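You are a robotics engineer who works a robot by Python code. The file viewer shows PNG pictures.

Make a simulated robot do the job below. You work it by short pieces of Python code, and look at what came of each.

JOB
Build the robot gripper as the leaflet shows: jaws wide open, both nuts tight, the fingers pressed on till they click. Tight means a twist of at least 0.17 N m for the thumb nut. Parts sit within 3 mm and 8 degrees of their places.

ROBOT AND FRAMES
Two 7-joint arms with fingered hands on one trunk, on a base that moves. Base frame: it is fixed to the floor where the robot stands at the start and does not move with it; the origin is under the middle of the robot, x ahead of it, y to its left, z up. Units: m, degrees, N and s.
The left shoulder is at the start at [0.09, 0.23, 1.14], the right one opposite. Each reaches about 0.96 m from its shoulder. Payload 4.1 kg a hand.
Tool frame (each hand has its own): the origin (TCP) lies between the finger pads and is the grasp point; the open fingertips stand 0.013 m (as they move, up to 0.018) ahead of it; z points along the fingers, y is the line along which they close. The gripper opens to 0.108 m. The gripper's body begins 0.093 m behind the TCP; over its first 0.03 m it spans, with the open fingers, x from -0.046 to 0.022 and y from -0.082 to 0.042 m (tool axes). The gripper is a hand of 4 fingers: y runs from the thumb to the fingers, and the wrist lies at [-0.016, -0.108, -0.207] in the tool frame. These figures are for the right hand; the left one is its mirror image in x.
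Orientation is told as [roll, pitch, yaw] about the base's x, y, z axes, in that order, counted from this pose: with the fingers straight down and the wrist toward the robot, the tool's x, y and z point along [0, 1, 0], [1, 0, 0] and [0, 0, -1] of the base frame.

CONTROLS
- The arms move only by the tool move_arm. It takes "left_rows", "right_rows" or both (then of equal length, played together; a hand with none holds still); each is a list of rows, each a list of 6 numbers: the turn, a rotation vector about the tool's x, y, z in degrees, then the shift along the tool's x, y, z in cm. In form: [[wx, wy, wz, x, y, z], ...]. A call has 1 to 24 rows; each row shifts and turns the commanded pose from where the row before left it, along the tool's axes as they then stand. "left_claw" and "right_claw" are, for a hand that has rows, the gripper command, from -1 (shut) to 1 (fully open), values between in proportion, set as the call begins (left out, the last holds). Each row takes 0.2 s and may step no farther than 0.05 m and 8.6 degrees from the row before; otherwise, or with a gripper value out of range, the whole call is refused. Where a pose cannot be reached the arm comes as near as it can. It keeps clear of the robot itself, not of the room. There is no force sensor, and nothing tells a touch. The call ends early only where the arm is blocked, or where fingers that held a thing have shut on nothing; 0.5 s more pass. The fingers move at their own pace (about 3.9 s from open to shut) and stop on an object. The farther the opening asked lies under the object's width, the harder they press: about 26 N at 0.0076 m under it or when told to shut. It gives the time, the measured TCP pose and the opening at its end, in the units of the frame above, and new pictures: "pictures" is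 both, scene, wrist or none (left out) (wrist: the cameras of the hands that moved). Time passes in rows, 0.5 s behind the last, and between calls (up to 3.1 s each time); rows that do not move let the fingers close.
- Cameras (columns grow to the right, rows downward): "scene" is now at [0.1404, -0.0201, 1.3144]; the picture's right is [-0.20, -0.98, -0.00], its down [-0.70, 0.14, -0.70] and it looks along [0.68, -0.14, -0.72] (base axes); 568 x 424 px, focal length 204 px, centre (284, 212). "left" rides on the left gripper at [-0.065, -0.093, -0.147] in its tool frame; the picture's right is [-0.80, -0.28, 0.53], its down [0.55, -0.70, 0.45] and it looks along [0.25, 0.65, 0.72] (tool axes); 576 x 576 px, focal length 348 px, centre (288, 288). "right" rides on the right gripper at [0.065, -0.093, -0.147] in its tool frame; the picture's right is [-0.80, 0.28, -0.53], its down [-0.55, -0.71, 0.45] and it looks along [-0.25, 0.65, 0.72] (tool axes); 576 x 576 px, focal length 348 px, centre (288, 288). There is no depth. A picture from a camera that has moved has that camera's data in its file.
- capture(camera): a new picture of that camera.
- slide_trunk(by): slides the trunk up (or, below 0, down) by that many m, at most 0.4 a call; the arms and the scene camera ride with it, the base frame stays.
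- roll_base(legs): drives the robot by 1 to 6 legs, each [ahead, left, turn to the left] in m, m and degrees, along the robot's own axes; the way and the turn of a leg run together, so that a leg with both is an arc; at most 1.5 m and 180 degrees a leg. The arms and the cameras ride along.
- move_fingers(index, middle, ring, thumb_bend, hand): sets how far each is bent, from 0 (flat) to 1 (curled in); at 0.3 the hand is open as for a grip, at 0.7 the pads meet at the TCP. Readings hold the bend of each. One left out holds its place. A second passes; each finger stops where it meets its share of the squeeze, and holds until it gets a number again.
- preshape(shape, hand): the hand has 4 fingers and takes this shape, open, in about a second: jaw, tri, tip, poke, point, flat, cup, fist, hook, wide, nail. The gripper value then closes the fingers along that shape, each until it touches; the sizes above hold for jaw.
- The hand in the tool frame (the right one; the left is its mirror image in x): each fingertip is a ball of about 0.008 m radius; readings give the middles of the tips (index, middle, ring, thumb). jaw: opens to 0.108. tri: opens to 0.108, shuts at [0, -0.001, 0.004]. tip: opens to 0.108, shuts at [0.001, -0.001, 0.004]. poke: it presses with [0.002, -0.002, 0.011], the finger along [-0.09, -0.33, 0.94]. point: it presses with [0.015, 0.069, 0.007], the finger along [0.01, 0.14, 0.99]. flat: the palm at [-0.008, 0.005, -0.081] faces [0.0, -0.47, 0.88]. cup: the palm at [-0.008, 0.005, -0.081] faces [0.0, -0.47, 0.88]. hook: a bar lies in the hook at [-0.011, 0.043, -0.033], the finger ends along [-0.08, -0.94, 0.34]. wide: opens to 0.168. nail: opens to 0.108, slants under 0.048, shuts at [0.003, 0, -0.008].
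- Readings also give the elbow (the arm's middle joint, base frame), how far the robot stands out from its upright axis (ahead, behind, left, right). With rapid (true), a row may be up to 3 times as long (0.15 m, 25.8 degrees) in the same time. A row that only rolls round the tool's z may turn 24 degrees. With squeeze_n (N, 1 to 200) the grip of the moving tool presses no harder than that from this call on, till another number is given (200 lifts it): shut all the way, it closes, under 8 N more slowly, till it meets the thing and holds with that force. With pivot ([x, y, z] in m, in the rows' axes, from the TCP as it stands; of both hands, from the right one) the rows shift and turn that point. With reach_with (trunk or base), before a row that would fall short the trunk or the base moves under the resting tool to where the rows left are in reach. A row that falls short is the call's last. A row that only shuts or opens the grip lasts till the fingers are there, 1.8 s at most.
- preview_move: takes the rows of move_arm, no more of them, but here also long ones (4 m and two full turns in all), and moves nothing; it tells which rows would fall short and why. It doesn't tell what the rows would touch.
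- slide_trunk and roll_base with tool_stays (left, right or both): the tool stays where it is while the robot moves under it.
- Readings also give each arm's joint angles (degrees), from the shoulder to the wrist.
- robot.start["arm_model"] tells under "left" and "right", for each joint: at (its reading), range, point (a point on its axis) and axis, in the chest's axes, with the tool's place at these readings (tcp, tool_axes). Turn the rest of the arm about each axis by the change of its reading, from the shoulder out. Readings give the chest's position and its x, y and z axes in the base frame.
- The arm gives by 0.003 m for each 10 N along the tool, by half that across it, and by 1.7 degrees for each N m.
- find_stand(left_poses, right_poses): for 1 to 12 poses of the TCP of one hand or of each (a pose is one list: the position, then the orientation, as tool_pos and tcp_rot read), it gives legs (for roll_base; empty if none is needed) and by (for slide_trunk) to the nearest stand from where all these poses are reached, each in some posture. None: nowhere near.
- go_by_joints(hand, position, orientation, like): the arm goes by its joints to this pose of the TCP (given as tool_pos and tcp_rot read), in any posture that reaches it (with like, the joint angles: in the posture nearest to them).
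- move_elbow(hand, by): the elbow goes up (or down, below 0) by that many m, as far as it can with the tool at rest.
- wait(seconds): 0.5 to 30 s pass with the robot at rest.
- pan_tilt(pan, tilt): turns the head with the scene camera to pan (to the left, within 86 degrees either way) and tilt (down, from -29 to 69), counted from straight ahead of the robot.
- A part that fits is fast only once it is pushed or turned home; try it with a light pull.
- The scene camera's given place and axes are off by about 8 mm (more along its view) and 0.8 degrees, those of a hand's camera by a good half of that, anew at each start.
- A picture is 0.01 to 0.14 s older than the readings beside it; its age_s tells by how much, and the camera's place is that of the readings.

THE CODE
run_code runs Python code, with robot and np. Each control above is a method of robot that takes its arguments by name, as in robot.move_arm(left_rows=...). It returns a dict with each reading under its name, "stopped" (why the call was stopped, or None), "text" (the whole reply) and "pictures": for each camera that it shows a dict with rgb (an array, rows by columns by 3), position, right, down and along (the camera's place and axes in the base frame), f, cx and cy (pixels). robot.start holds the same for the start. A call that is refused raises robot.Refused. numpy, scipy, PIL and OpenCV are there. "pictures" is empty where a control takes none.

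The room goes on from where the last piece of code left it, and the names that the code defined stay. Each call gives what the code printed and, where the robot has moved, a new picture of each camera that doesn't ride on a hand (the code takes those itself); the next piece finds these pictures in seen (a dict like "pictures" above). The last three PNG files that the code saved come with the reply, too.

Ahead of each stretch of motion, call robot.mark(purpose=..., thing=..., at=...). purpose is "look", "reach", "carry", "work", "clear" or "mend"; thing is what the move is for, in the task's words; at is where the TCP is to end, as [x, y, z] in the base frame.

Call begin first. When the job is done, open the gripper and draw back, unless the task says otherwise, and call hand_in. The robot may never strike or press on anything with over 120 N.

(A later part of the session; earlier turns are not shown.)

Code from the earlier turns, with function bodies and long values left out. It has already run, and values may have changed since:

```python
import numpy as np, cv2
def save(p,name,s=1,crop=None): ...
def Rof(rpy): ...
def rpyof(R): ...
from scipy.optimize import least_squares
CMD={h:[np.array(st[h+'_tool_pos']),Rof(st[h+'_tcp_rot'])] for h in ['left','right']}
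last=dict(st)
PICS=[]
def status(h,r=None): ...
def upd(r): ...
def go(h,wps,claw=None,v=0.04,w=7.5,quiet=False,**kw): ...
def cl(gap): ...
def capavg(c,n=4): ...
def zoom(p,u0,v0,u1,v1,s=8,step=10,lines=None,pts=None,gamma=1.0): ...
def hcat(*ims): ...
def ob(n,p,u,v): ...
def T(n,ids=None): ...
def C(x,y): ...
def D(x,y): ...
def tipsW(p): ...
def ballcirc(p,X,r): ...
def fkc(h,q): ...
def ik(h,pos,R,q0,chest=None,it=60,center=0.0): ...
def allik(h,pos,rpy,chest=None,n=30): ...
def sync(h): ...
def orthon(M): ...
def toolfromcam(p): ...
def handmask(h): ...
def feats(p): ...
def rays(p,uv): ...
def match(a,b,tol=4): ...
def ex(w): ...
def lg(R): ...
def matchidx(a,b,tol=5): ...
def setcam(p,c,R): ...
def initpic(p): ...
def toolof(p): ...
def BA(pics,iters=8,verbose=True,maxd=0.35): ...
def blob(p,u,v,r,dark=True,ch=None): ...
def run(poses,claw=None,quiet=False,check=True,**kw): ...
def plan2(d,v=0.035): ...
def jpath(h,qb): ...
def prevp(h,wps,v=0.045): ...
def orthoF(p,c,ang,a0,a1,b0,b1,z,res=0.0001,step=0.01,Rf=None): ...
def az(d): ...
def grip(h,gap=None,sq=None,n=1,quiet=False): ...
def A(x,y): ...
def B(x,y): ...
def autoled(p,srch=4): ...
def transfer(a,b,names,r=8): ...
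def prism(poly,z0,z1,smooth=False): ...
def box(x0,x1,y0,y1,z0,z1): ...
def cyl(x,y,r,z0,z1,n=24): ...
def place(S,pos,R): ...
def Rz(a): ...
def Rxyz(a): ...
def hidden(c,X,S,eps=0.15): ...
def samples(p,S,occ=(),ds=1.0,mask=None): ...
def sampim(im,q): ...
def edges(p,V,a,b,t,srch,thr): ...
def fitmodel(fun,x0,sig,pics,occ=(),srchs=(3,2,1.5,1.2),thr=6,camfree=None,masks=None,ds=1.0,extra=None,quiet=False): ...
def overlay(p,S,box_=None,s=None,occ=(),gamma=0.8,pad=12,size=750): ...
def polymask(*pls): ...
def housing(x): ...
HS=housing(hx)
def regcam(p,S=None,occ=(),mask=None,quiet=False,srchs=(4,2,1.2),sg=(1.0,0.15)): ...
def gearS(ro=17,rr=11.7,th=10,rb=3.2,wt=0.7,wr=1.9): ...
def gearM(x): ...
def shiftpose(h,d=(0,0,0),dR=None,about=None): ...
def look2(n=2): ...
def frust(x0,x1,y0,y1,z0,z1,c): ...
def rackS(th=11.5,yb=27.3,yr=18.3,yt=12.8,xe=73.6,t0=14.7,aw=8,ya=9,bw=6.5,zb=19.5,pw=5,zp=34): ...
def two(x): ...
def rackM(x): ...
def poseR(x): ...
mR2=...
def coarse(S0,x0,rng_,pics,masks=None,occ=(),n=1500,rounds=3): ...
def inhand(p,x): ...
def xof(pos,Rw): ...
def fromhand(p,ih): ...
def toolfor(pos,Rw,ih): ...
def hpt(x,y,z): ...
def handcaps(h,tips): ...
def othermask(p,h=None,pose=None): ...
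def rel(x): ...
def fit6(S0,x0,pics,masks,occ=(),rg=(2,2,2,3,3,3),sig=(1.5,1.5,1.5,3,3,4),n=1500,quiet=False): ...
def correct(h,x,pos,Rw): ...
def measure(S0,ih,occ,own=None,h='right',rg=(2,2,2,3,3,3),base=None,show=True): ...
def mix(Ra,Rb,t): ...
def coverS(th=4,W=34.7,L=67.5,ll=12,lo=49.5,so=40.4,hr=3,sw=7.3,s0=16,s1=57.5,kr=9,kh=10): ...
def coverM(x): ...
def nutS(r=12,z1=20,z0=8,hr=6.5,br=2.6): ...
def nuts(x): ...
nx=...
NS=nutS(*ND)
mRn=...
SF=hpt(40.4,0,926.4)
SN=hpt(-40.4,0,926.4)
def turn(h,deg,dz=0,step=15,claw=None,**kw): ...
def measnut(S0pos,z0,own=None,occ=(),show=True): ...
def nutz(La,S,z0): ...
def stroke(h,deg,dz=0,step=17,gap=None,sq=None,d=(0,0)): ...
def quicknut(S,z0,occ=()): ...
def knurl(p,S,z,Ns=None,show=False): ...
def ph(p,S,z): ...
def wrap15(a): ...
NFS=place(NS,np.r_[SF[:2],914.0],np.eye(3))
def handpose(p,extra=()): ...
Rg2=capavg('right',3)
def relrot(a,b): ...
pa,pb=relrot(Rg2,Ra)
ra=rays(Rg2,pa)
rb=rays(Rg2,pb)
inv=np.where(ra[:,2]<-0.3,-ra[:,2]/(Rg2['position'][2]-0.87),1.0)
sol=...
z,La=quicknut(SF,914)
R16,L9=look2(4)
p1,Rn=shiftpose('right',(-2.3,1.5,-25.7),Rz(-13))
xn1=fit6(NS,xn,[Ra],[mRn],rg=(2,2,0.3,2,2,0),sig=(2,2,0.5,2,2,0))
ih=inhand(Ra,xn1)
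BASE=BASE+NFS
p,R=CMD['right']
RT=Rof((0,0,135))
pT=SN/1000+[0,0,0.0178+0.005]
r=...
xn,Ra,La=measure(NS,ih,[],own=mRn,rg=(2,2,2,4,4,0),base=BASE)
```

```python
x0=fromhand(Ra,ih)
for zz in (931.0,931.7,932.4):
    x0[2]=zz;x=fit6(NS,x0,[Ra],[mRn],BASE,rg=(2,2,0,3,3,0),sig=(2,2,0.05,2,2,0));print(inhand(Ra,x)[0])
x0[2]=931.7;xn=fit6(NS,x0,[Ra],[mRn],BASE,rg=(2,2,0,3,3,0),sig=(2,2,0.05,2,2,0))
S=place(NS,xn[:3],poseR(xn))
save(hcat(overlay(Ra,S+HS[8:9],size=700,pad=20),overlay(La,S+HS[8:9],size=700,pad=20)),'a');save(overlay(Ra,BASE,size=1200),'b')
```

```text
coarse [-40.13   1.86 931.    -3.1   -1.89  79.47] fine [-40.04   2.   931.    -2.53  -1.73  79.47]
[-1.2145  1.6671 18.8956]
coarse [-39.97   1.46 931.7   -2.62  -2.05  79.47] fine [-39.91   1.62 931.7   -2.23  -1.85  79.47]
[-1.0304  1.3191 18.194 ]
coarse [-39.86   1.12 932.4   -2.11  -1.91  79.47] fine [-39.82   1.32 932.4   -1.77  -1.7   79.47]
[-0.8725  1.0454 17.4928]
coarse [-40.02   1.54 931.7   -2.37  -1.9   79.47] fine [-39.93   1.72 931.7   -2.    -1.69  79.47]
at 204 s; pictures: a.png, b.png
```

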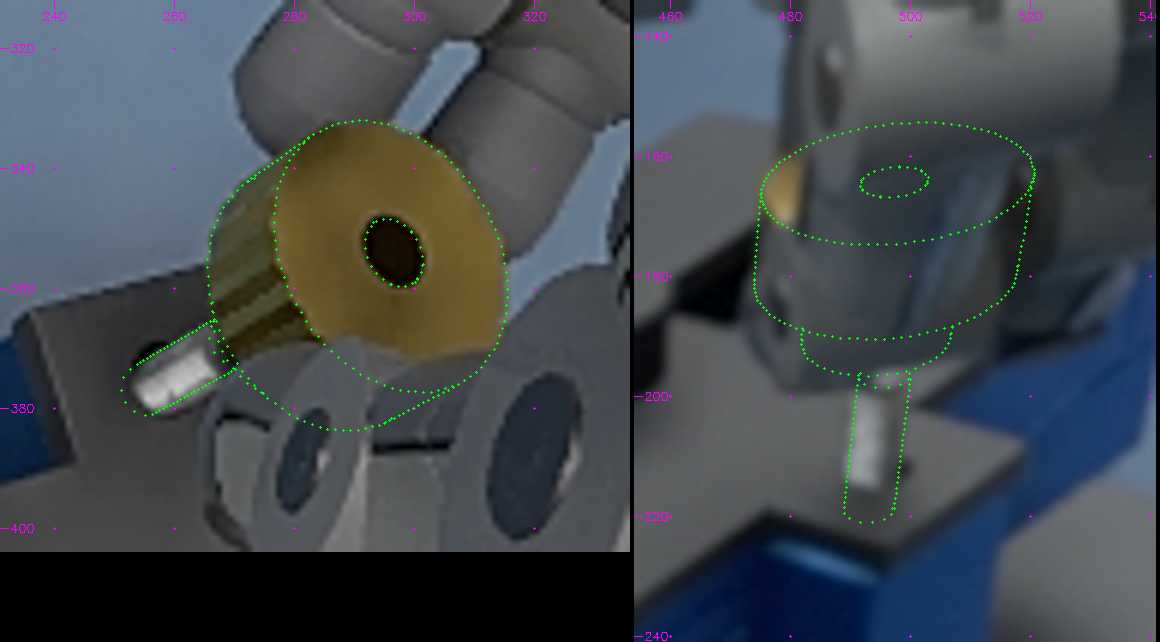

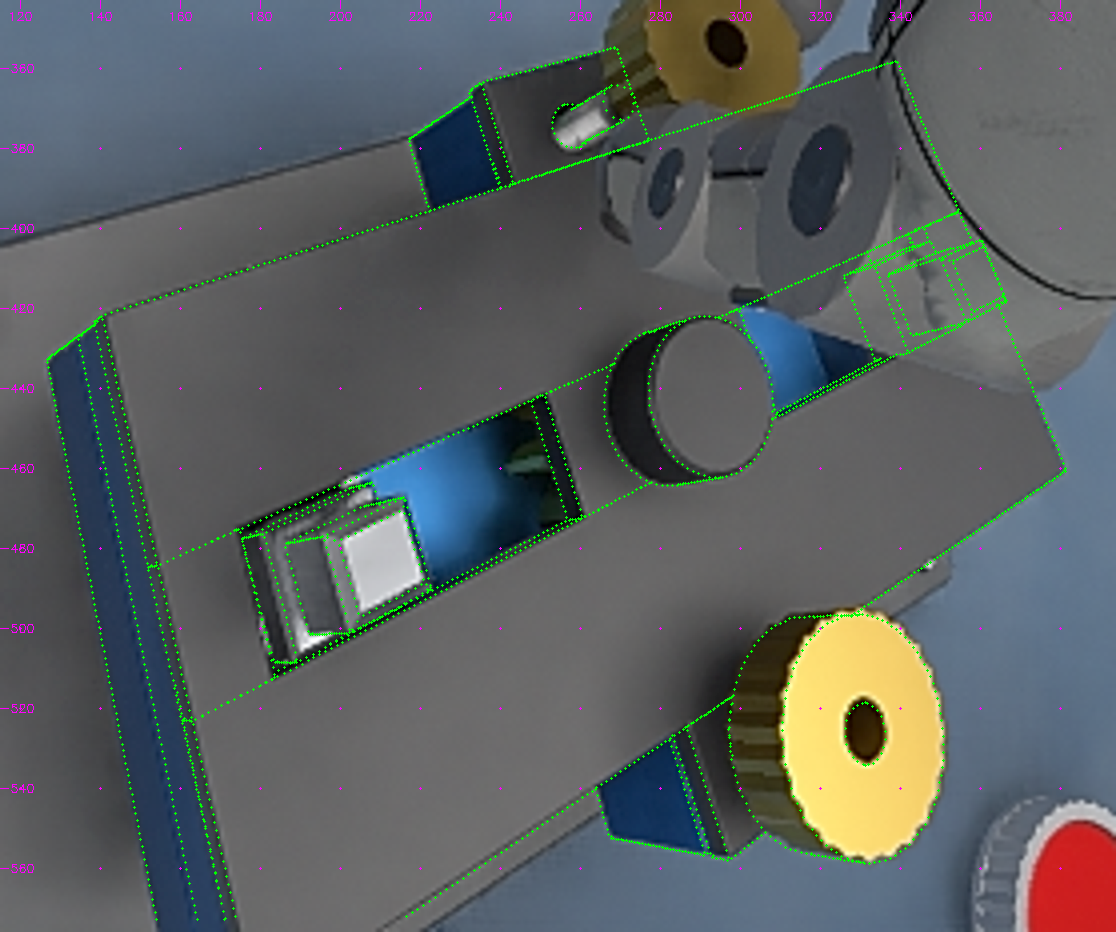

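```python
u0=blob(Ra,296.7,354,10,True,[1,0,0])
p1,Rn=shiftpose('right',(-0.3,-1.8,-3))
r=go('right',[(p1,Rn,0.004),(p1-[0,0,0.0055],Rn,0.0025)])
Rb_=capavg('right',3);u1=blob(Rb_,*u0,10,True,[1,0,0]);print(u0,u1,handpose(Rb_))
if np.hypot(u1[0]-u0[0],u1[1]-u0[1])<1.2:
    p1,Rn=shiftpose('right',(0,0,-4.8));r=go('right',[(p1,Rn,0.0025)])
    Rb_=capavg('right',3);u1=blob(Rb_,*u0,10,True,[1,0,0]);print(u1,handpose(Rb_))
x=fitmodel(lambda x:place(NS,x[:3],np.eye(3)),[SN[0],SN[1],toolof(Rb_)[0][2]*1000-18.5],[0.4,0.4,1],[Rb_],occ=BASE,masks=[mRn],srchs=(3,2,1));print(rel(np.r_[x,0,0,0]))
save(overlay(Rb_,place(NS,x,np.eye(3)),size=700,pad=30),'a')
```

```text
right t 205.8 pos [0.5767, 0.0413, 0.943] rot [0.0, -0.1, 135.2] err mm [-0.   0.9  2.3] cmdrot [  0.   0. 135.] gap 0.0182 q [60.9, 19.9, -45.8, 85.0, 94.9, -94.6, -65.8] stop None
(np.float64(296.60700113378687), np.float64(353.90603741496597)) (np.float64(296.47655698347694), np.float64(354.0358000282446)) [577.65  40.27 942.01   0.22  -0.66 135.24]
right t 206.7 pos [0.5777, 0.0405, 0.9378] rot [0.1, -0.2, 135.2] err mm [1.  0.1 1.9] cmdrot [  0.   0. 135.] gap 0.0181 q [60.6, 19.7, -46.1, 84.7, 94.6, -94.4, -66.2] stop None
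(np.float64(296.3465391735987), np.float64(355.6754753244919)) [577.75  40.37 936.74   0.18  -0.46 135.17]
fit n [47] med 0.35 x [577.34  42.33 918.52] sd [0.18 0.34 0.49]
[-40.07   0.12 918.52   0.     0.     1.86]
at 207 s; pictures: scene, a.png
```

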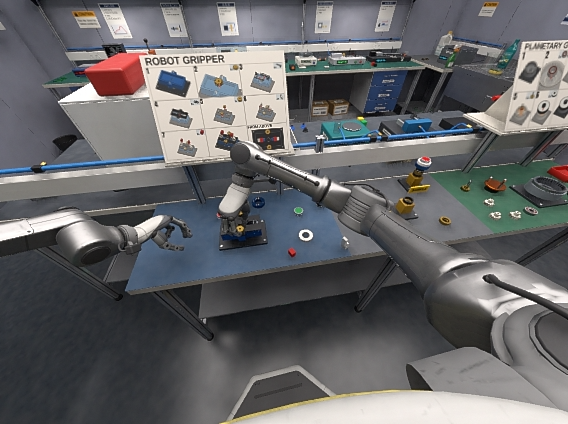

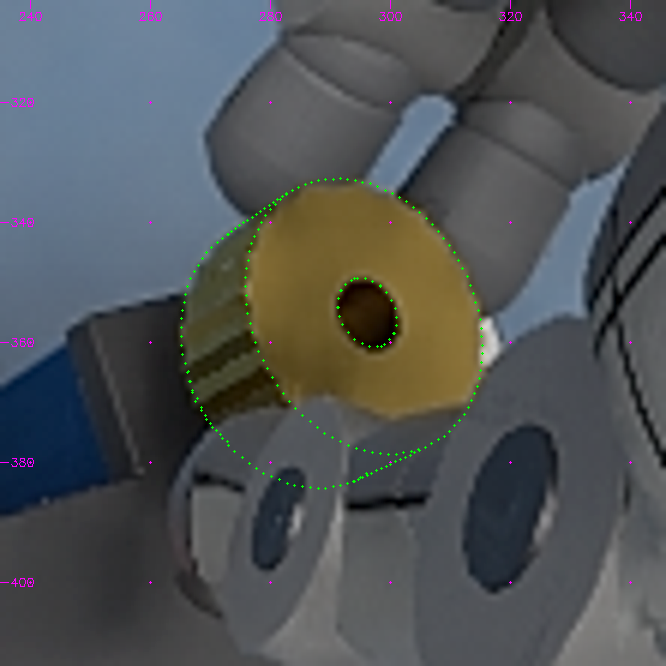

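```python
robot.mark(purpose='work',thing='second thumb nut',at=[0.577,0.0422,0.932])
p,R=CMD['right'];d=np.array([-0.0005,0.0017,0])
ps=[(p+d*0.5,Rz(-6)@R),(p+d,Rz(-14)@R)]+[(p+d-[0,0,0.0005*t],Rz(-14-176*t)@R) for t in np.r_[np.arange(1,11)/10.5,1]]
r=run({'right':ps});print(r['right_fingertips'],r['right_elbow'])
def nutR(z0):
    p=capavg('right',3);hp=handpose(p)
    x=fitmodel(lambda x:place(NS,x[:3],np.eye(3)),[SN[0]+0.3,SN[1],z0],[0.2,0.2,1.5],[p],occ=BASE,masks=[mRn],srchs=(3,2,1),quiet=True)
    return x[2],hp,p
print(nutR(917.8)[:2])
r=stroke('right',190,-0.3,step=23.9,gap=0.025);status('right');print(r['right_elbow'])
z,hp,Ra=nutR(917.8);print(z,hp);tot=190
r=stroke('right',-190,-0.5,step=18,sq=12);status('right');print(r['right_elbow'])
r=stroke('right',190,-0.3,step=23.9,gap=0.025);status('right');print(r['right_elbow'])
z,hp,Ra=nutR(917.3);print(z,hp);tot=380
```

```text
right t 209.9 pos [0.5754, 0.0432, 0.9373] rot [0.3, 0.0, -54.7] err mm [-0.8  1.1  1.9] cmdrot [  0.   0. -55.] gap 0.018 q [78.0, 16.3, -83.6, 101.7, 59.8, -115.4, 153.3] stop None
[[0.0087, 0.016, 0.0043], [-0.0096, 0.0173, 0.0042], [-0.0269, -0.0048, -0.0715], [0.0, -0.0172, 0.003]] [0.4653, -0.2196, 1.1831]
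(np.float64(919.3306571807675), array([577.69,  43.95, 937.22,  -0.38,   0.51, -54.47]))
right t 213.1 pos [0.5753, 0.0407, 0.9381] rot [0.2, -0.1, 135.4] err mm [-0.9 -1.4  3. ] cmdrot [  0.   0. 135.] gap 0.0251 q [106.7, 20.1, -141.2, 74.5, 11.9, 55.4, 48.6] stop None
[0.4643, -0.2061, 1.3603]
917.8843781208952 [576.76  41.4  936.52  -0.16  -0.19 135.24]
right t 217.5 pos [0.5755, 0.0422, 0.9381] rot [-0.1, 0.2, -54.5] err mm [-0.7  0.1  3.5] cmdrot [  0.   0. -55.] gap 0.0185 q [98.5, 16.5, -103.9, 102.9, 78.2, -92.5, 161.4] stop None
[0.471, -0.183, 1.3086]
right t 221.2 pos [0.575, 0.0419, 0.9382] rot [0.1, -0.1, 135.3] err mm [-1.2 -0.2  3.9] cmdrot [  0.   0. 135.] gap 0.0253 q [100.5, 24.1, -129.5, 71.1, -4.0, 56.6, 59.1] stop None
[0.4727, -0.2398, 1.3298]
917.3402489866796 [576.75  42.07 935.99  -0.04  -0.11 135.1 ]
at 221 s; pictures: scene
```

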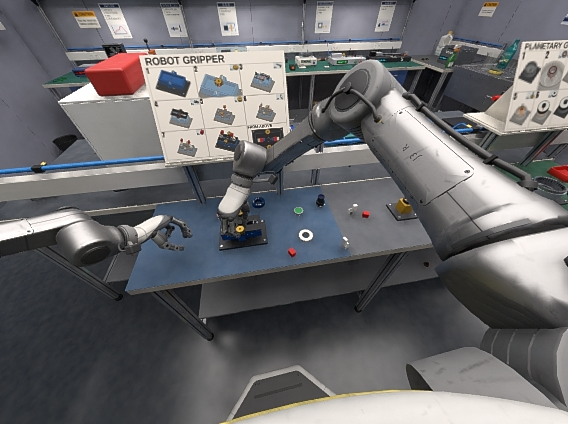

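```python
for k in range(5):
    r=stroke('right',-190,-0.5,step=18,sq=12);q1=r['right_joint angles'];t1=r['right_fingertips']
    r=stroke('right',190,float(np.clip(z+17.7-hp[2],-1.2,0.5)),step=23.9,gap=0.025)
    zn,hp,Ra=nutR(z-0.5);tot+=190;print(tot,r['time_s'],round(zn,2),hp,q1,r['right_joint angles'],t1);z=zn
    if z<914.5: break
```

```text
570 228.9 917.11 [576.66  41.23 937.08   0.15  -0.25 135.32] [108.1, 13.2, -113.7, 102.9, 85.7, -80.7, 163.2] [100.2, 24.5, -128.6, 71.1, -5.5, 56.7, 59.9] [[0.0093, 0.0146, 0.0043], [-0.0107, 0.0144, 0.0041], [-0.0278, -0.0053, -0.0703], [-0.0015, -0.0181, 0.003]]
760 235.8 916.14 [576.46  41.7  935.36  -0.19   0.07 135.04] [109.0, 13.0, -114.6, 103.0, 86.5, -79.5, 163.4] [99.7, 24.5, -128.1, 70.7, -6.1, 56.8, 60.3] [[0.0102, 0.0148, 0.0042], [-0.0098, 0.0146, 0.0046], [-0.0265, -0.0054, -0.0707], [-0.0008, -0.0182, 0.0032]]
950 242.6 915.7 [577.41  41.29 935.73  -0.2   -0.14 135.21] [108.9, 12.7, -114.5, 102.7, 86.7, -79.7, 163.5] [99.2, 24.9, -127.1, 70.5, -7.2, 56.9, 60.9] [[0.0095, 0.0148, 0.0037], [-0.01, 0.015, 0.0033], [-0.0268, -0.0051, -0.0715], [-0.0011, -0.0178, 0.003]]
1140 250.2 915.88 [576.55  41.92 933.1    0.47  -0.35 135.33] [106.9, 13.6, -112.7, 102.8, 84.9, -81.8, 163.1] [99.7, 24.1, -128.6, 70.6, -5.5, 56.6, 59.8] [[0.0097, 0.0153, 0.0037], [-0.0092, 0.0149, 0.0046], [-0.0274, -0.0045, -0.071], [-0.0004, -0.017, 0.0035]]
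1330 257.2 915.01 [576.8   41.67 933.21   0.14  -0.27 135.35] [108.3, 12.8, -114.6, 102.9, 85.7, -79.5, 163.8] [99.1, 24.6, -127.4, 70.4, -7.0, 56.9, 60.7] [[0.0099, 0.0147, 0.0051], [-0.0104, 0.0145, 0.0038], [-0.0275, -0.0041, -0.0708], [0.0006, -0.0175, 0.0028]]
at 257 s; pictures: scene
```

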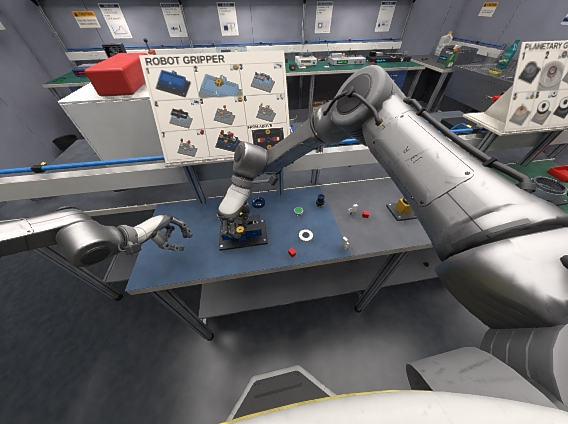

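```python
r=stroke('right',-190,-0.5,step=18,sq=12)
r=stroke('right',190,float(np.clip(z+17.7-hp[2],-1.2,0.5)),step=23.9,gap=0.025)
z,hp,Ra=nutR(z-0.5);tot+=190;print(tot,z,hp,ph(Ra,SN,z))
r=stroke('right',-135,-0.4,step=18,sq=12);status('right');print(r['right_fingertips'])
Rg1=capavg('right',3);print(handpose(Rg1),ph(Rg1,SN,914.1))
r=turn('right',-10,0,step=10)
Rg2=capavg('right',3);print(handpose(Rg2),ph(Rg2,SN,914.1))
zl,La=quicknut(SN,914.2);print(zl)
save(hcat(*[zoom(p,255,320,325,390,9,gamma=0.7) for p in (Rg1,Rg2)],zoom(La,460,160,540,240,8,gamma=0.6)),'c')
```

```text
1520 914.6817245816126 [577.29  41.59 933.07   0.08  -0.4  135.6 ] (np.float64(4.0), np.float64(0.055), np.float64(135.6))
right t 268.5 pos [0.5754, 0.0412, 0.9346] rot [-0.2, 0.1, 0.6] err mm [-0.8 -0.9  8.3] cmdrot [0. 0. 0.] gap 0.0172 q [109.1, 24.0, -125.8, 117.3, 43.6, -57.2, 138.5] stop None
[[0.0097, 0.015, 0.0035], [-0.0101, 0.0156, 0.004], [-0.0273, -0.0035, -0.0703], [0.0008, -0.0174, 0.0023]]
[576.24  43.23 933.63  -0.36   0.14   0.64] (np.float64(-1.7), np.float64(0.088), np.float64(0.64))
right t 269.2 pos [0.5761, 0.0428, 0.9337] rot [-0.2, 0.1, -9.3] err mm [-0.1  0.7  7.4] cmdrot [  0.   0. -10.] gap 0.0172 q [110.1, 21.4, -124.4, 116.4, 51.6, -61.5, 143.8] stop None
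[576.91  43.37 933.47  -0.21   0.17  -8.85] (np.float64(-1.0), np.float64(0.092), np.float64(-8.85))
914.0716443782177
at 269 s; pictures: scene, c.png
```

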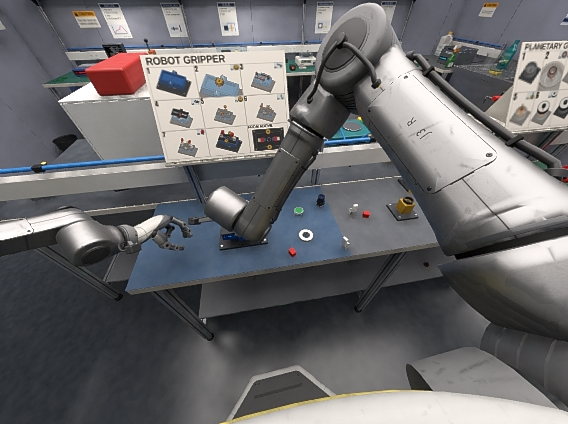

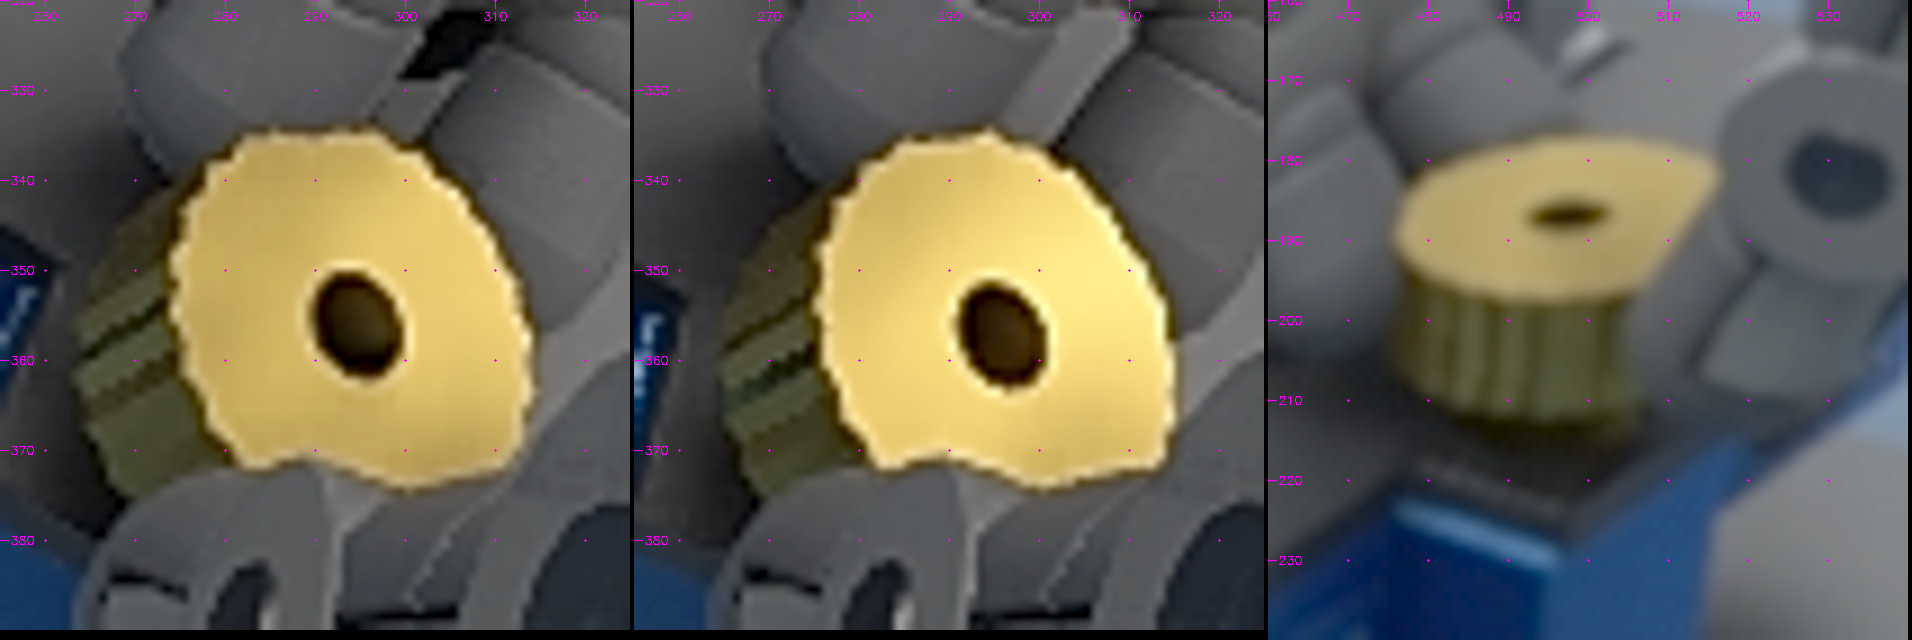

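```python
r=grip('right',sq=200);Rg1=capavg('right',3);print(handpose(Rg1),ph(Rg1,SN,914.1))
r=turn('right',-11,0,step=11);Rg2=capavg('right',3);print(handpose(Rg2),ph(Rg2,SN,914.1),r['right_fingertips'])
r=turn('right',-11,0,step=11);Rg3=capavg('right',3);print(handpose(Rg3),ph(Rg3,SN,914.1),r['right_fingertips'])
save(hcat(*[zoom(p,255,300,325,400,8,gamma=0.7) for p in (Rg1,Rg2,Rg3)]),'c')
```

```text
right t 269.9 pos [0.5748, 0.0424, 0.9336] rot [-0.2, 0.1, -9.5] err mm [-1.4  0.3  7.3] cmdrot [  0.   0. -10.] gap 0.0163 q [110.1, 21.2, -124.3, 116.4, 51.9, -61.7, 144.1] stop None
[[0.0097, 0.015, 0.0035], [-0.0119, 0.0153, 0.0037], [-0.0267, -0.0041, -0.0717], [-0.0002, -0.0155, 0.0018]] [0.65, 0.65, 1.0, 0.63]
[575.94  43.95 933.22  -0.6    0.03  -9.47] (np.float64(-1.2), np.float64(0.094), np.float64(-9.47))
right t 270.6 pos [0.5752, 0.042, 0.9337] rot [0.0, 0.3, -20.2] err mm [-1.  -0.1  7.4] cmdrot [  0.   0. -21.] gap 0.0153 q [110.0, 19.2, -121.7, 114.5, 60.4, -66.5, 148.8] stop None
[576.52  43.81 933.11  -0.68  -0.07 -20.07] (np.float64(-2.9), np.float64(0.086), np.float64(-20.07)) [[0.0107, 0.0137, 0.004], [-0.0103, 0.014, 0.0041], [-0.0273, -0.004, -0.0714], [-0.0002, -0.016, 0.0033]]
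right t 271.4 pos [0.5759, 0.0417, 0.934] rot [-0.1, 0.0, -31.1] err mm [-0.3 -0.4  7.7] cmdrot [  0.   0. -32.] gap 0.0152 q [110.1, 16.5, -119.9, 111.6, 69.0, -70.7, 154.2] stop None
[576.61  42.82 932.78  -0.16  -0.27 -30.72] (np.float64(6.7), np.float64(0.083), np.float64(-30.72)) [[0.0107, 0.0137, 0.0035], [-0.0103, 0.014, 0.0041], [-0.0273, -0.004, -0.0714], [-0.0002, -0.016, 0.0033]]
at 271 s; pictures: scene, c.png
```

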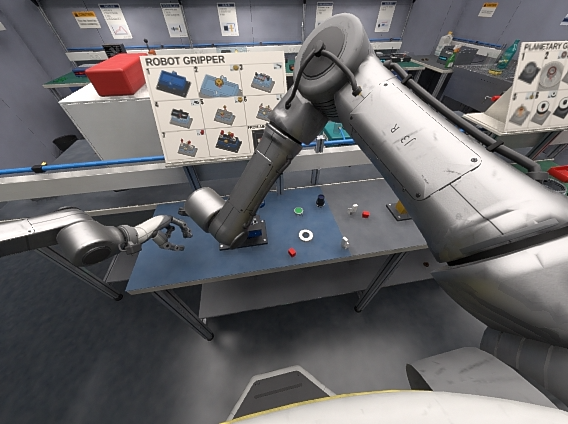

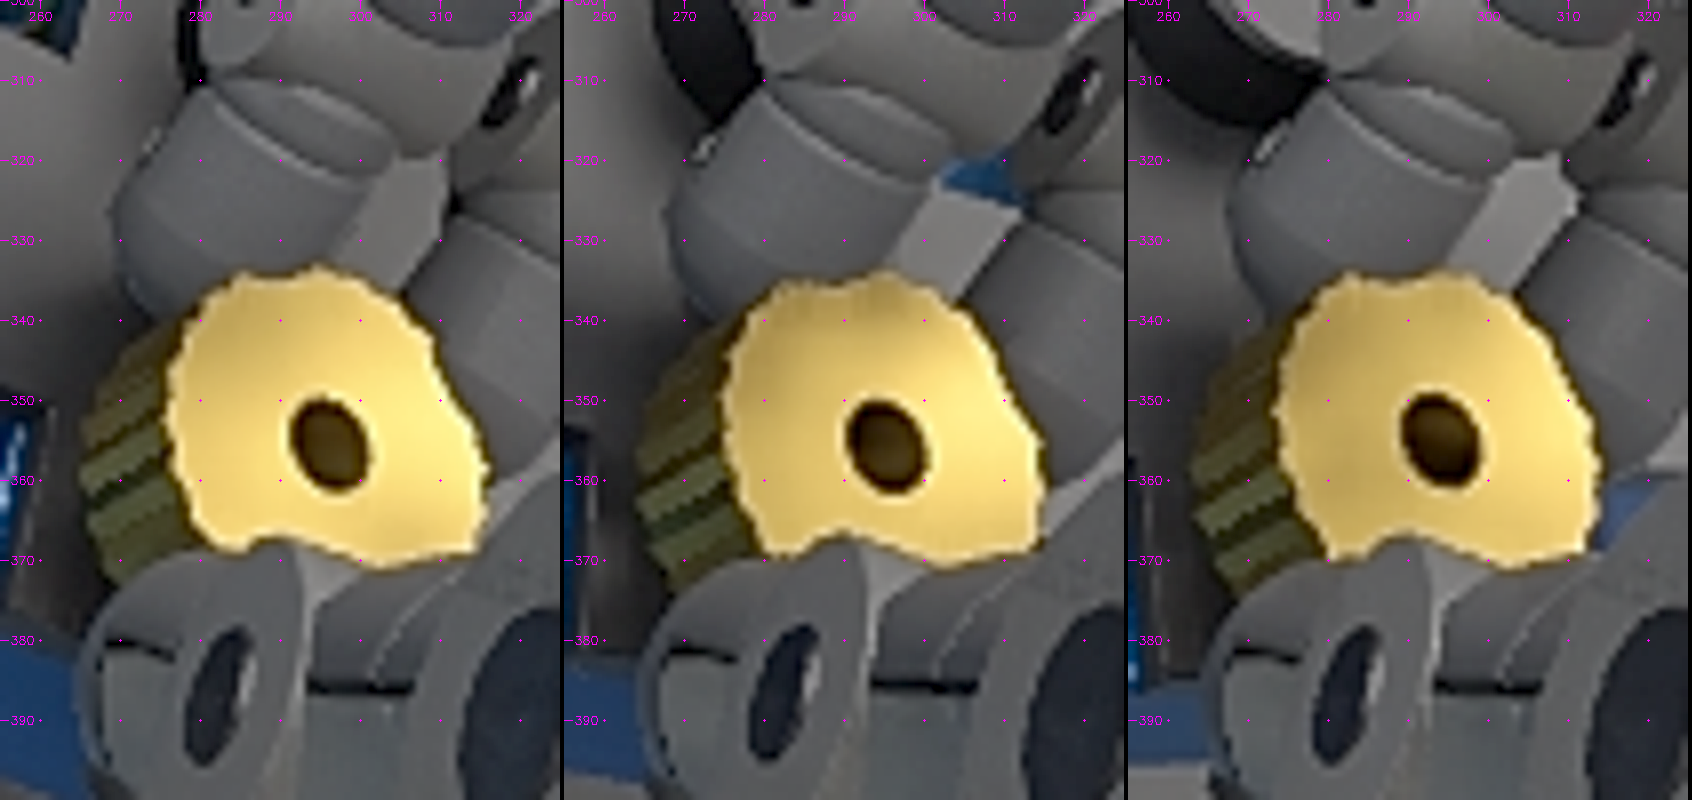

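```python
r=turn('right',-11,0,step=11);Rg1=capavg('right',3);print(handpose(Rg1),ph(Rg1,SN,914.1),r['right_fingertips'])
r=turn('right',-11,0,step=11);Rg2=capavg('right',3);print(handpose(Rg2),ph(Rg2,SN,914.1),r['right_fingertips'])
save(hcat(*[zoom(p,255,300,325,400,8,gamma=0.7) for p in (Rg3,Rg1,Rg2)]),'c')
```

```text
right t 272.1 pos [0.5755, 0.0415, 0.9341] rot [-0.1, 0.1, -41.9] err mm [-0.7 -0.6  7.8] cmdrot [  0.   0. -43.] gap 0.0146 q [109.4, 14.7, -117.3, 108.0, 77.2, -74.8, 158.5] stop None
[576.25  42.12 932.18   0.36   0.04 -41.55] (np.float64(1.2), np.float64(0.093), np.float64(-41.55)) [[0.0112, 0.0152, 0.0041], [-0.0105, 0.0133, 0.0034], [-0.0273, -0.004, -0.0714], [-0.0002, -0.016, 0.0033]]
right t 272.8 pos [0.5767, 0.0418, 0.9344] rot [-0.1, 0.2, -53.2] err mm [ 0.5 -0.3  8.1] cmdrot [  0.   0. -54.] gap 0.0147 q [109.3, 12.6, -115.5, 103.2, 85.7, -78.1, 162.9] stop None
[577.47  43.59 933.86  -0.46   0.79 -52.67] (np.float64(-3.1), np.float64(0.091), np.float64(-52.67)) [[0.011, 0.0135, 0.0039], [-0.0111, 0.0144, 0.004], [-0.0273, -0.004, -0.0714], [-0.0002, -0.016, 0.0033]]
at 273 s; pictures: scene, c.png
```

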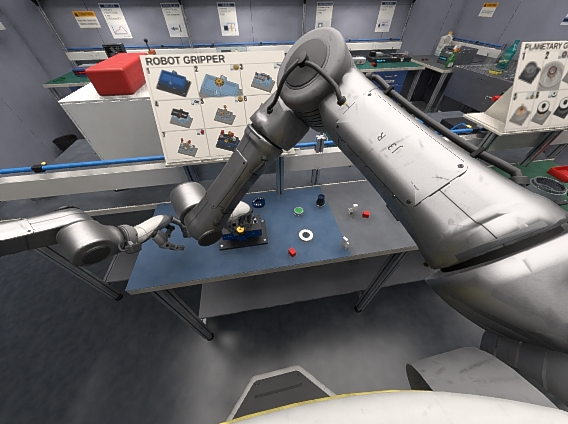

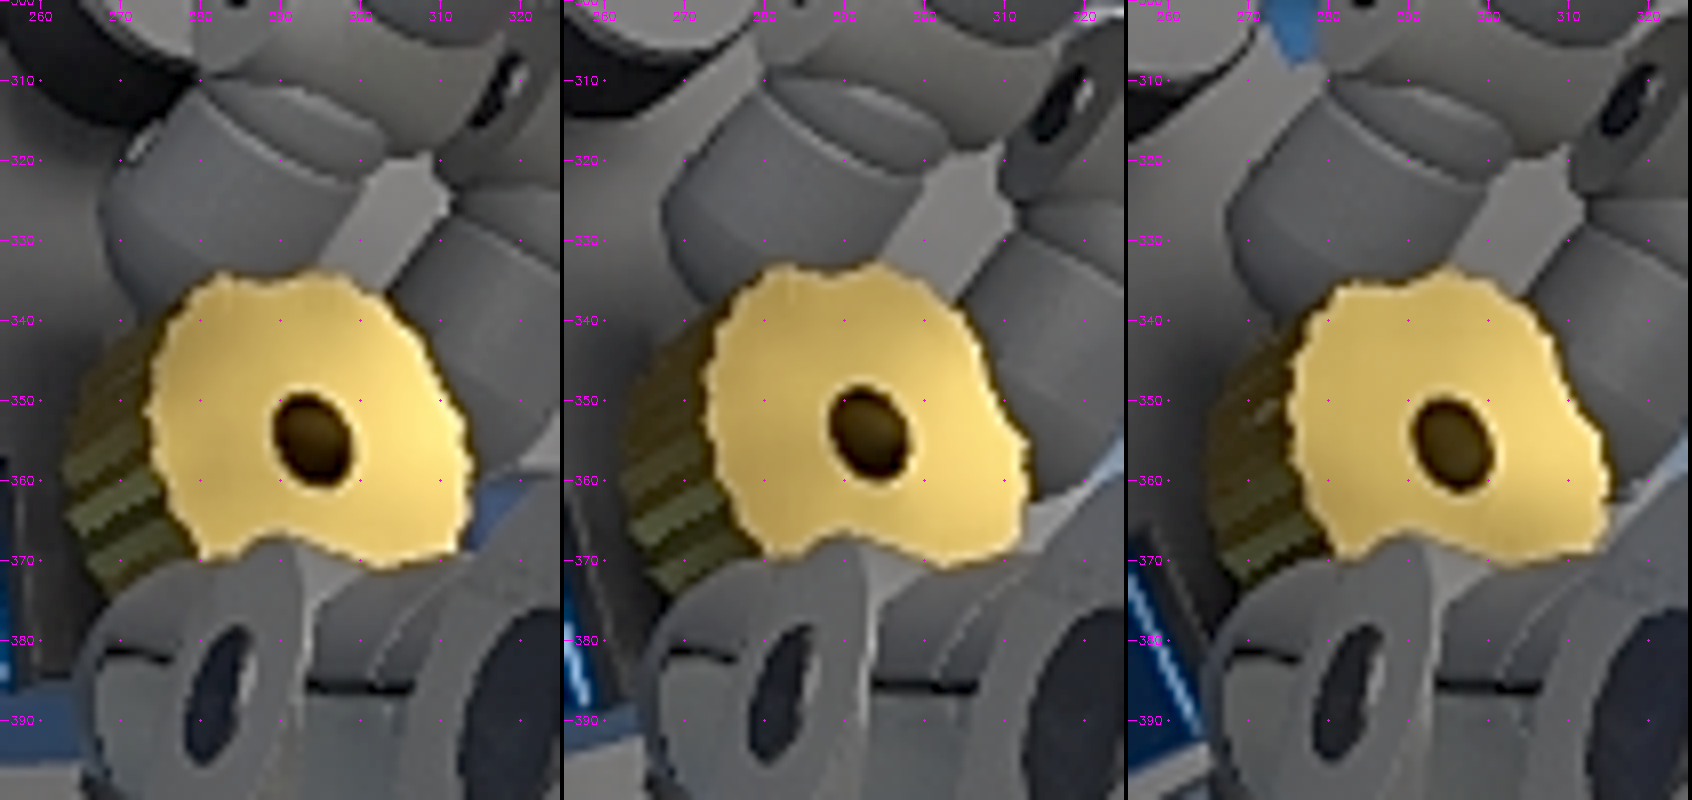

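```python
def springback(a,b):
    pa,pb=relrot(a,b);ra=rays(a,pa);rb=rays(a,pb)
    inv=np.where(ra[:,2]<-0.3,-ra[:,2]/(a['position'][2]-0.87),1.0)
    sol=least_squares(lambda x:(np.cross(rb@ex(x[:3]).T,ra-inv[:,None]*x[3:])*348).ravel(),np.zeros(6),loss='soft_l1',f_scale=0.2,x_scale=1e-3)
    print(len(pa),np.degrees(sol.x[:3]),sol.x[3:]*1000)
r=grip('right',0.027)
Ra=capavg('right',3);print('free',handpose(Ra),ph(Ra,SN,914.1));springback(Rg2,Ra)
print(quicknut(SN,914.1)[0])
save(Ra,'a',2)
```

```text
right t 274.3 pos [0.5767, 0.0419, 0.9334] rot [-0.2, 0.2, -53.7] err mm [ 0.5 -0.2  7.1] cmdrot [  0.   0. -54.] gap 0.0298 q [109.3, 12.5, -115.4, 103.1, 86.1, -78.3, 163.1] stop None
[[0.0104, 0.0217, 0.0043], [-0.0105, 0.022, 0.0035], [-0.0268, -0.0076, -0.0605], [-0.0006, -0.0216, 0.0025]] [0.61, 0.6, 0.96, 0.59]
free [577.13  42.65 933.05  -0.28   0.44 -53.17] (np.float64(-2.3), np.float64(0.107), np.float64(-53.17))
27 [-0.071   0.0371 -0.5537] [ 0.8712 -0.4701  0.2401]
913.9757708866912
at 274 s; pictures: scene, a.png
```

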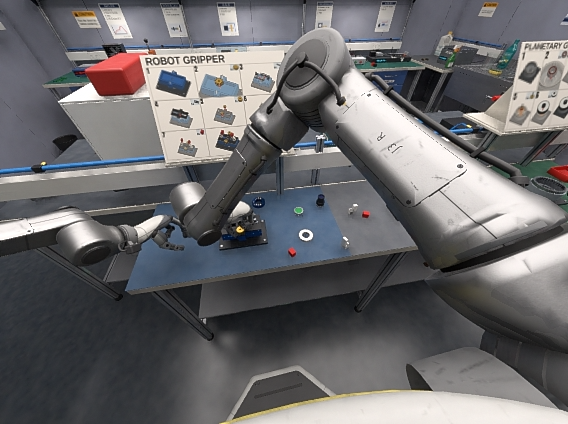

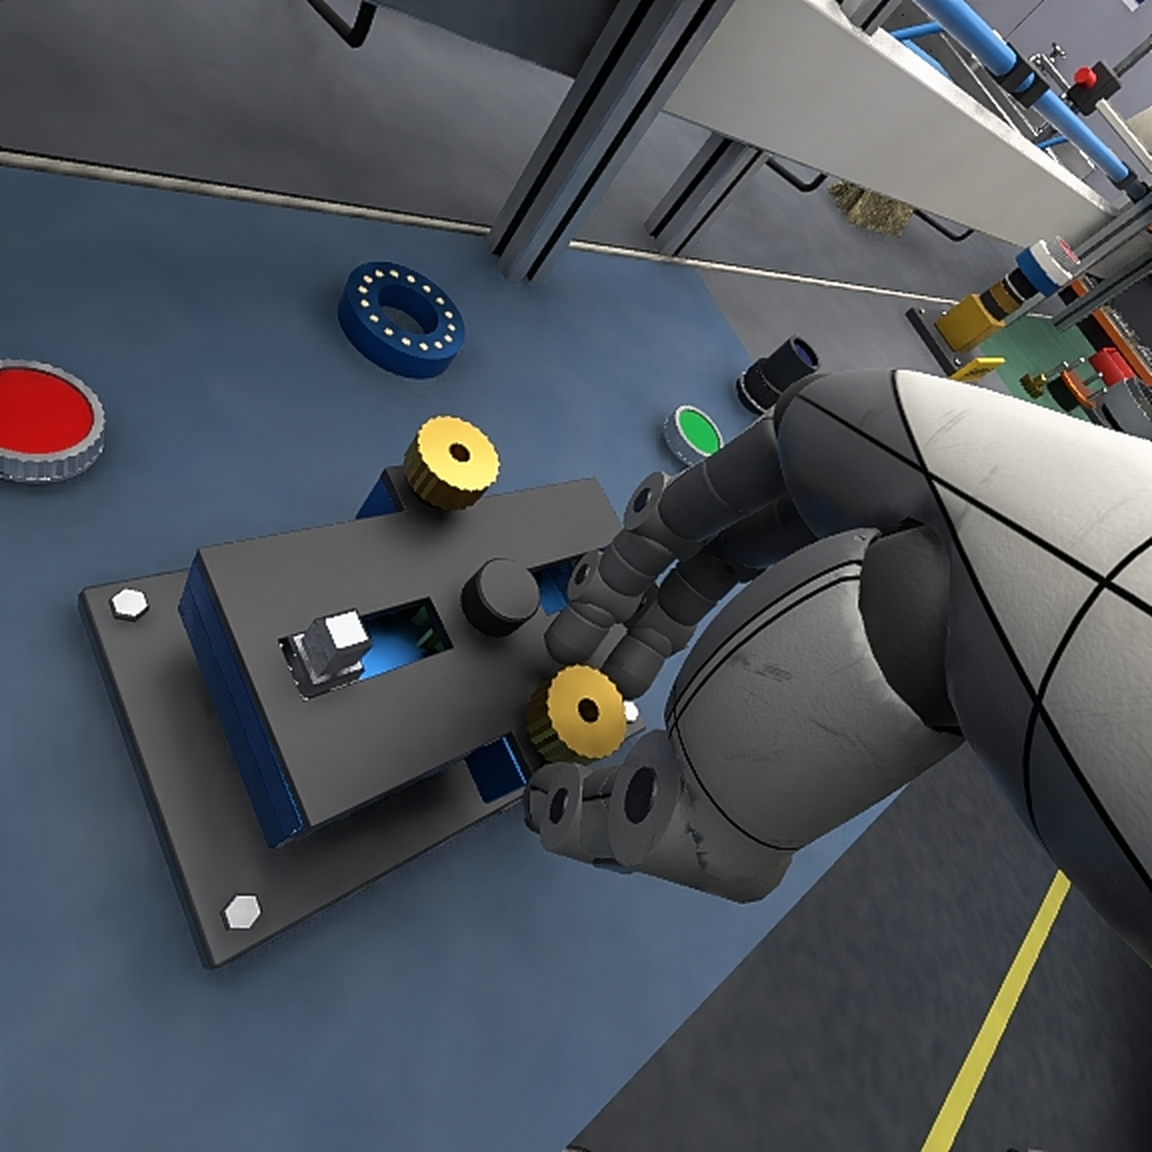

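```python
CMD['right']=[np.array([0.5766,0.0421,0.9332]),Rof((0,0,-53.6))]
robot.mark(purpose='reach',thing='first thumb nut, to tighten it fully',at=[0.6576,0.0396,0.932])
p,R=CMD['right'];pF=np.array([0.6576,0.0396,0.9318]);RF=Rof((0,0,45))
r=go('right',[(p+[0,0,0.02],Rof((0,0,-45)),0.012),(pF+[0,0,0.021],Rof((0,0,35)))],w=8.5)
print(r['right_elbow'])
r=upd(robot.move_elbow(hand='right',by=float(1.13-r['right_elbow'][2])));status('right')
r=go('right',[(pF,RF,0.009)])
Ra=capavg('right',3);print('free',handpose(Ra),ph(Ra,SF,914))
save(zoom(Ra,200,280,360,440,6,gamma=0.7),'a')
```

```text
right t 277.3 pos [0.6569, 0.0399, 0.9535] rot [0.1, 0.3, 35.4] err mm [-0.7  0.3  0.7] cmdrot [ 0.  0. 35.] gap 0.0297 q [106.1, 31.8, -127.9, 102.2, 33.7, -23.8, 104.3] stop None
[0.4574, -0.2748, 1.3801]
right t 279.1 pos [0.6574, 0.0398, 0.9537] rot [0.0, 0.1, 35.2] err mm [-0.2  0.2  0.9] cmdrot [ 0.  0. 35.] gap 0.0297 q [64.6, 32.5, -69.4, 103.6, 42.8, -65.7, 51.7] stop None
right t 280.3 pos [0.6567, 0.0379, 0.9328] rot [0.0, 0.3, 45.0] err mm [-0.9 -1.7  1. ] cmdrot [ 0.  0. 45.] gap 0.0297 q [64.3, 33.4, -70.9, 101.4, 47.9, -58.3, 40.3] stop None
free [656.61  39.59 932.33  -0.18   0.17  45.11] (np.float64(2.9), np.float64(0.119), np.float64(45.11))
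at 280 s; pictures: scene, a.png
```

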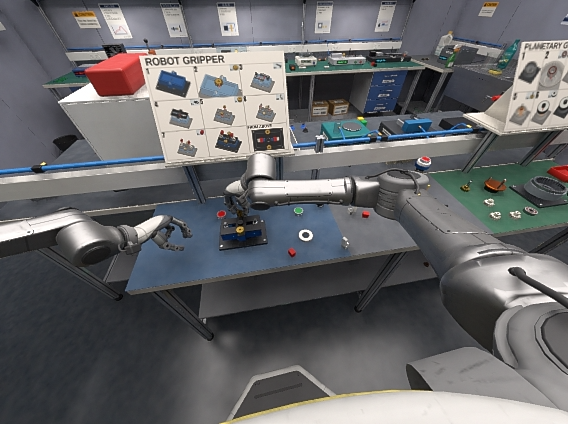

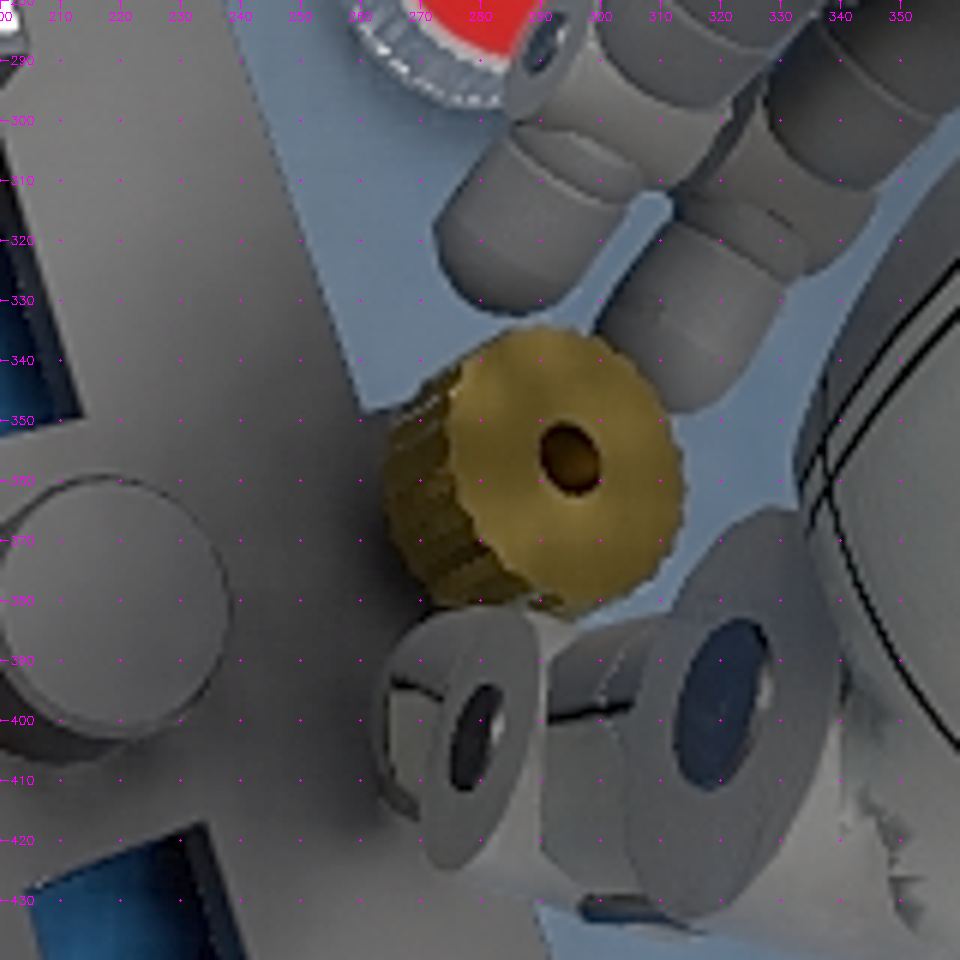

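```python
robot.mark(purpose='work',thing='first thumb nut',at=[0.6576,0.0396,0.932])
r=grip('right',sq=200);Rg1=capavg('right',3);print(handpose(Rg1),ph(Rg1,SF,914.05))
ims=[Rg1]
for k in range(3):
    r=turn('right',-11,0,step=11,quiet=True);Rg2=capavg('right',3);print(rpyof(CMD['right'][1])[2].round(1),handpose(Rg2),ph(Rg2,SF,914.05),r['right_fingertips']);ims.append(Rg2)
save(hcat(*[zoom(p,255,300,325,400,6,gamma=0.7) for p in ims]),'c')
```

```text
right t 282.0 pos [0.6568, 0.0383, 0.9323] rot [0.0, 0.2, 44.9] err mm [-0.8 -1.3  0.5] cmdrot [ 0.  0. 45.] gap 0.0174 q [64.3, 33.3, -70.9, 101.4, 47.8, -58.3, 40.4] stop None
[[0.0103, 0.0139, 0.0036], [-0.0087, 0.0136, 0.0043], [-0.0268, -0.0072, -0.0667], [-0.0009, -0.0181, 0.003]] [0.65, 0.65, 0.99, 0.62]
[656.74  39.91 931.95  -0.12   0.1   45.02] (np.float64(2.6), np.float64(0.054), np.float64(45.02))
34.0 [656.64  40.46 931.81  -0.42   0.27  34.33] (np.float64(3.3), np.float64(0.048), np.float64(34.33)) [[0.0102, 0.0125, 0.004], [-0.0102, 0.014, 0.0034], [-0.0281, -0.0038, -0.0717], [0.0, -0.0187, 0.0021]]
23.0 [657.05  40.6  931.93   0.26  -0.    23.59] (np.float64(1.2), np.float64(0.096), np.float64(23.59)) [[0.0092, 0.0133, 0.0037], [-0.011, 0.0136, 0.0034], [-0.0281, -0.0038, -0.0717], [0.0, -0.0187, 0.0021]]
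12.0 [656.37  41.29 931.62   0.21  -0.44  12.38] (np.float64(1.8), np.float64(0.072), np.float64(12.38)) [[0.0097, 0.0129, 0.0038], [-0.011, 0.0136, 0.0034], [-0.0281, -0.0038, -0.0717], [0.0006, -0.0173, 0.0024]]
at 284 s; pictures: scene, c.png
```

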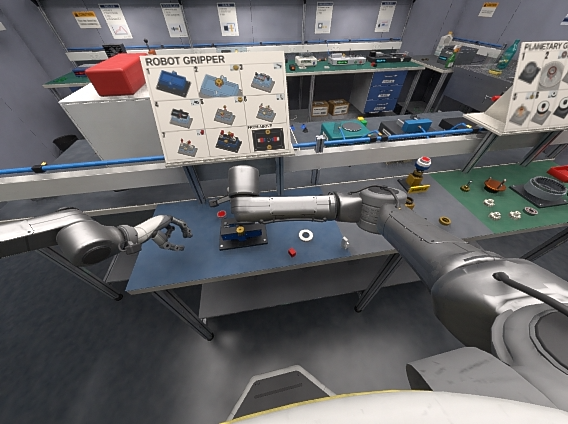

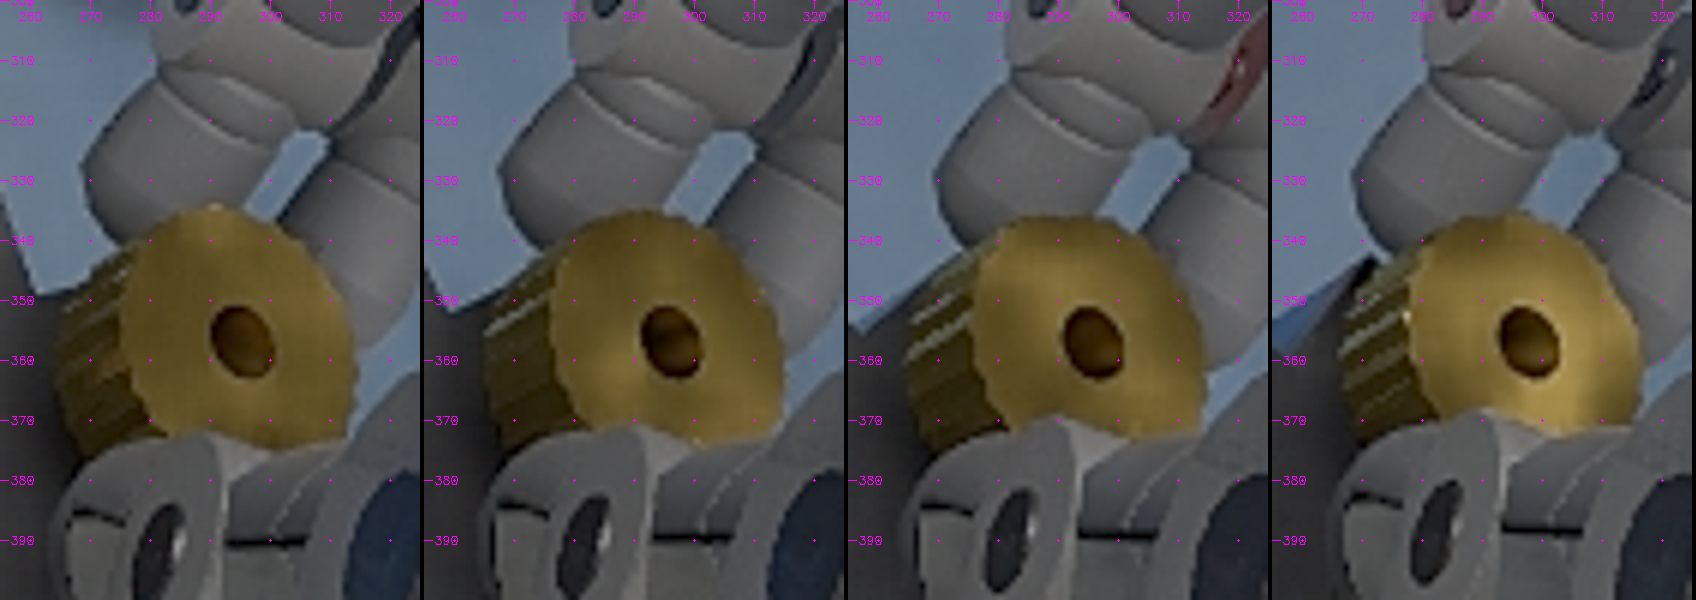

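```python
import inspect
status('right'); print(CMD)
```

```text
right t 284.4 pos [0.6561, 0.0398, 0.9323] rot [0.1, -0.1, 12.1] err mm [-1.5  0.2  0.5] cmdrot [ 0.  0. 12.] gap 0.0159 q [60.7, 26.2, -68.8, 102.0, 29.9, -80.8, 73.1] stop None
{'left': [array([0.575, 0.22 , 0.925]), array([[ 0.3621,  0.9312,  0.0429],
       [ 0.8692, -0.3206, -0.3765],
       [-0.3368,  0.1736, -0.9254]])], 'right': [array([0.6576, 0.0396, 0.9318]), array([[-0.2079,  0.9781,  0.    ],
       [ 0.9781,  0.2079,  0.    ],
       [ 0.    ,  0.    , -1.    ]])]}
at 284 s; pictures: none, as the robot has not moved
```

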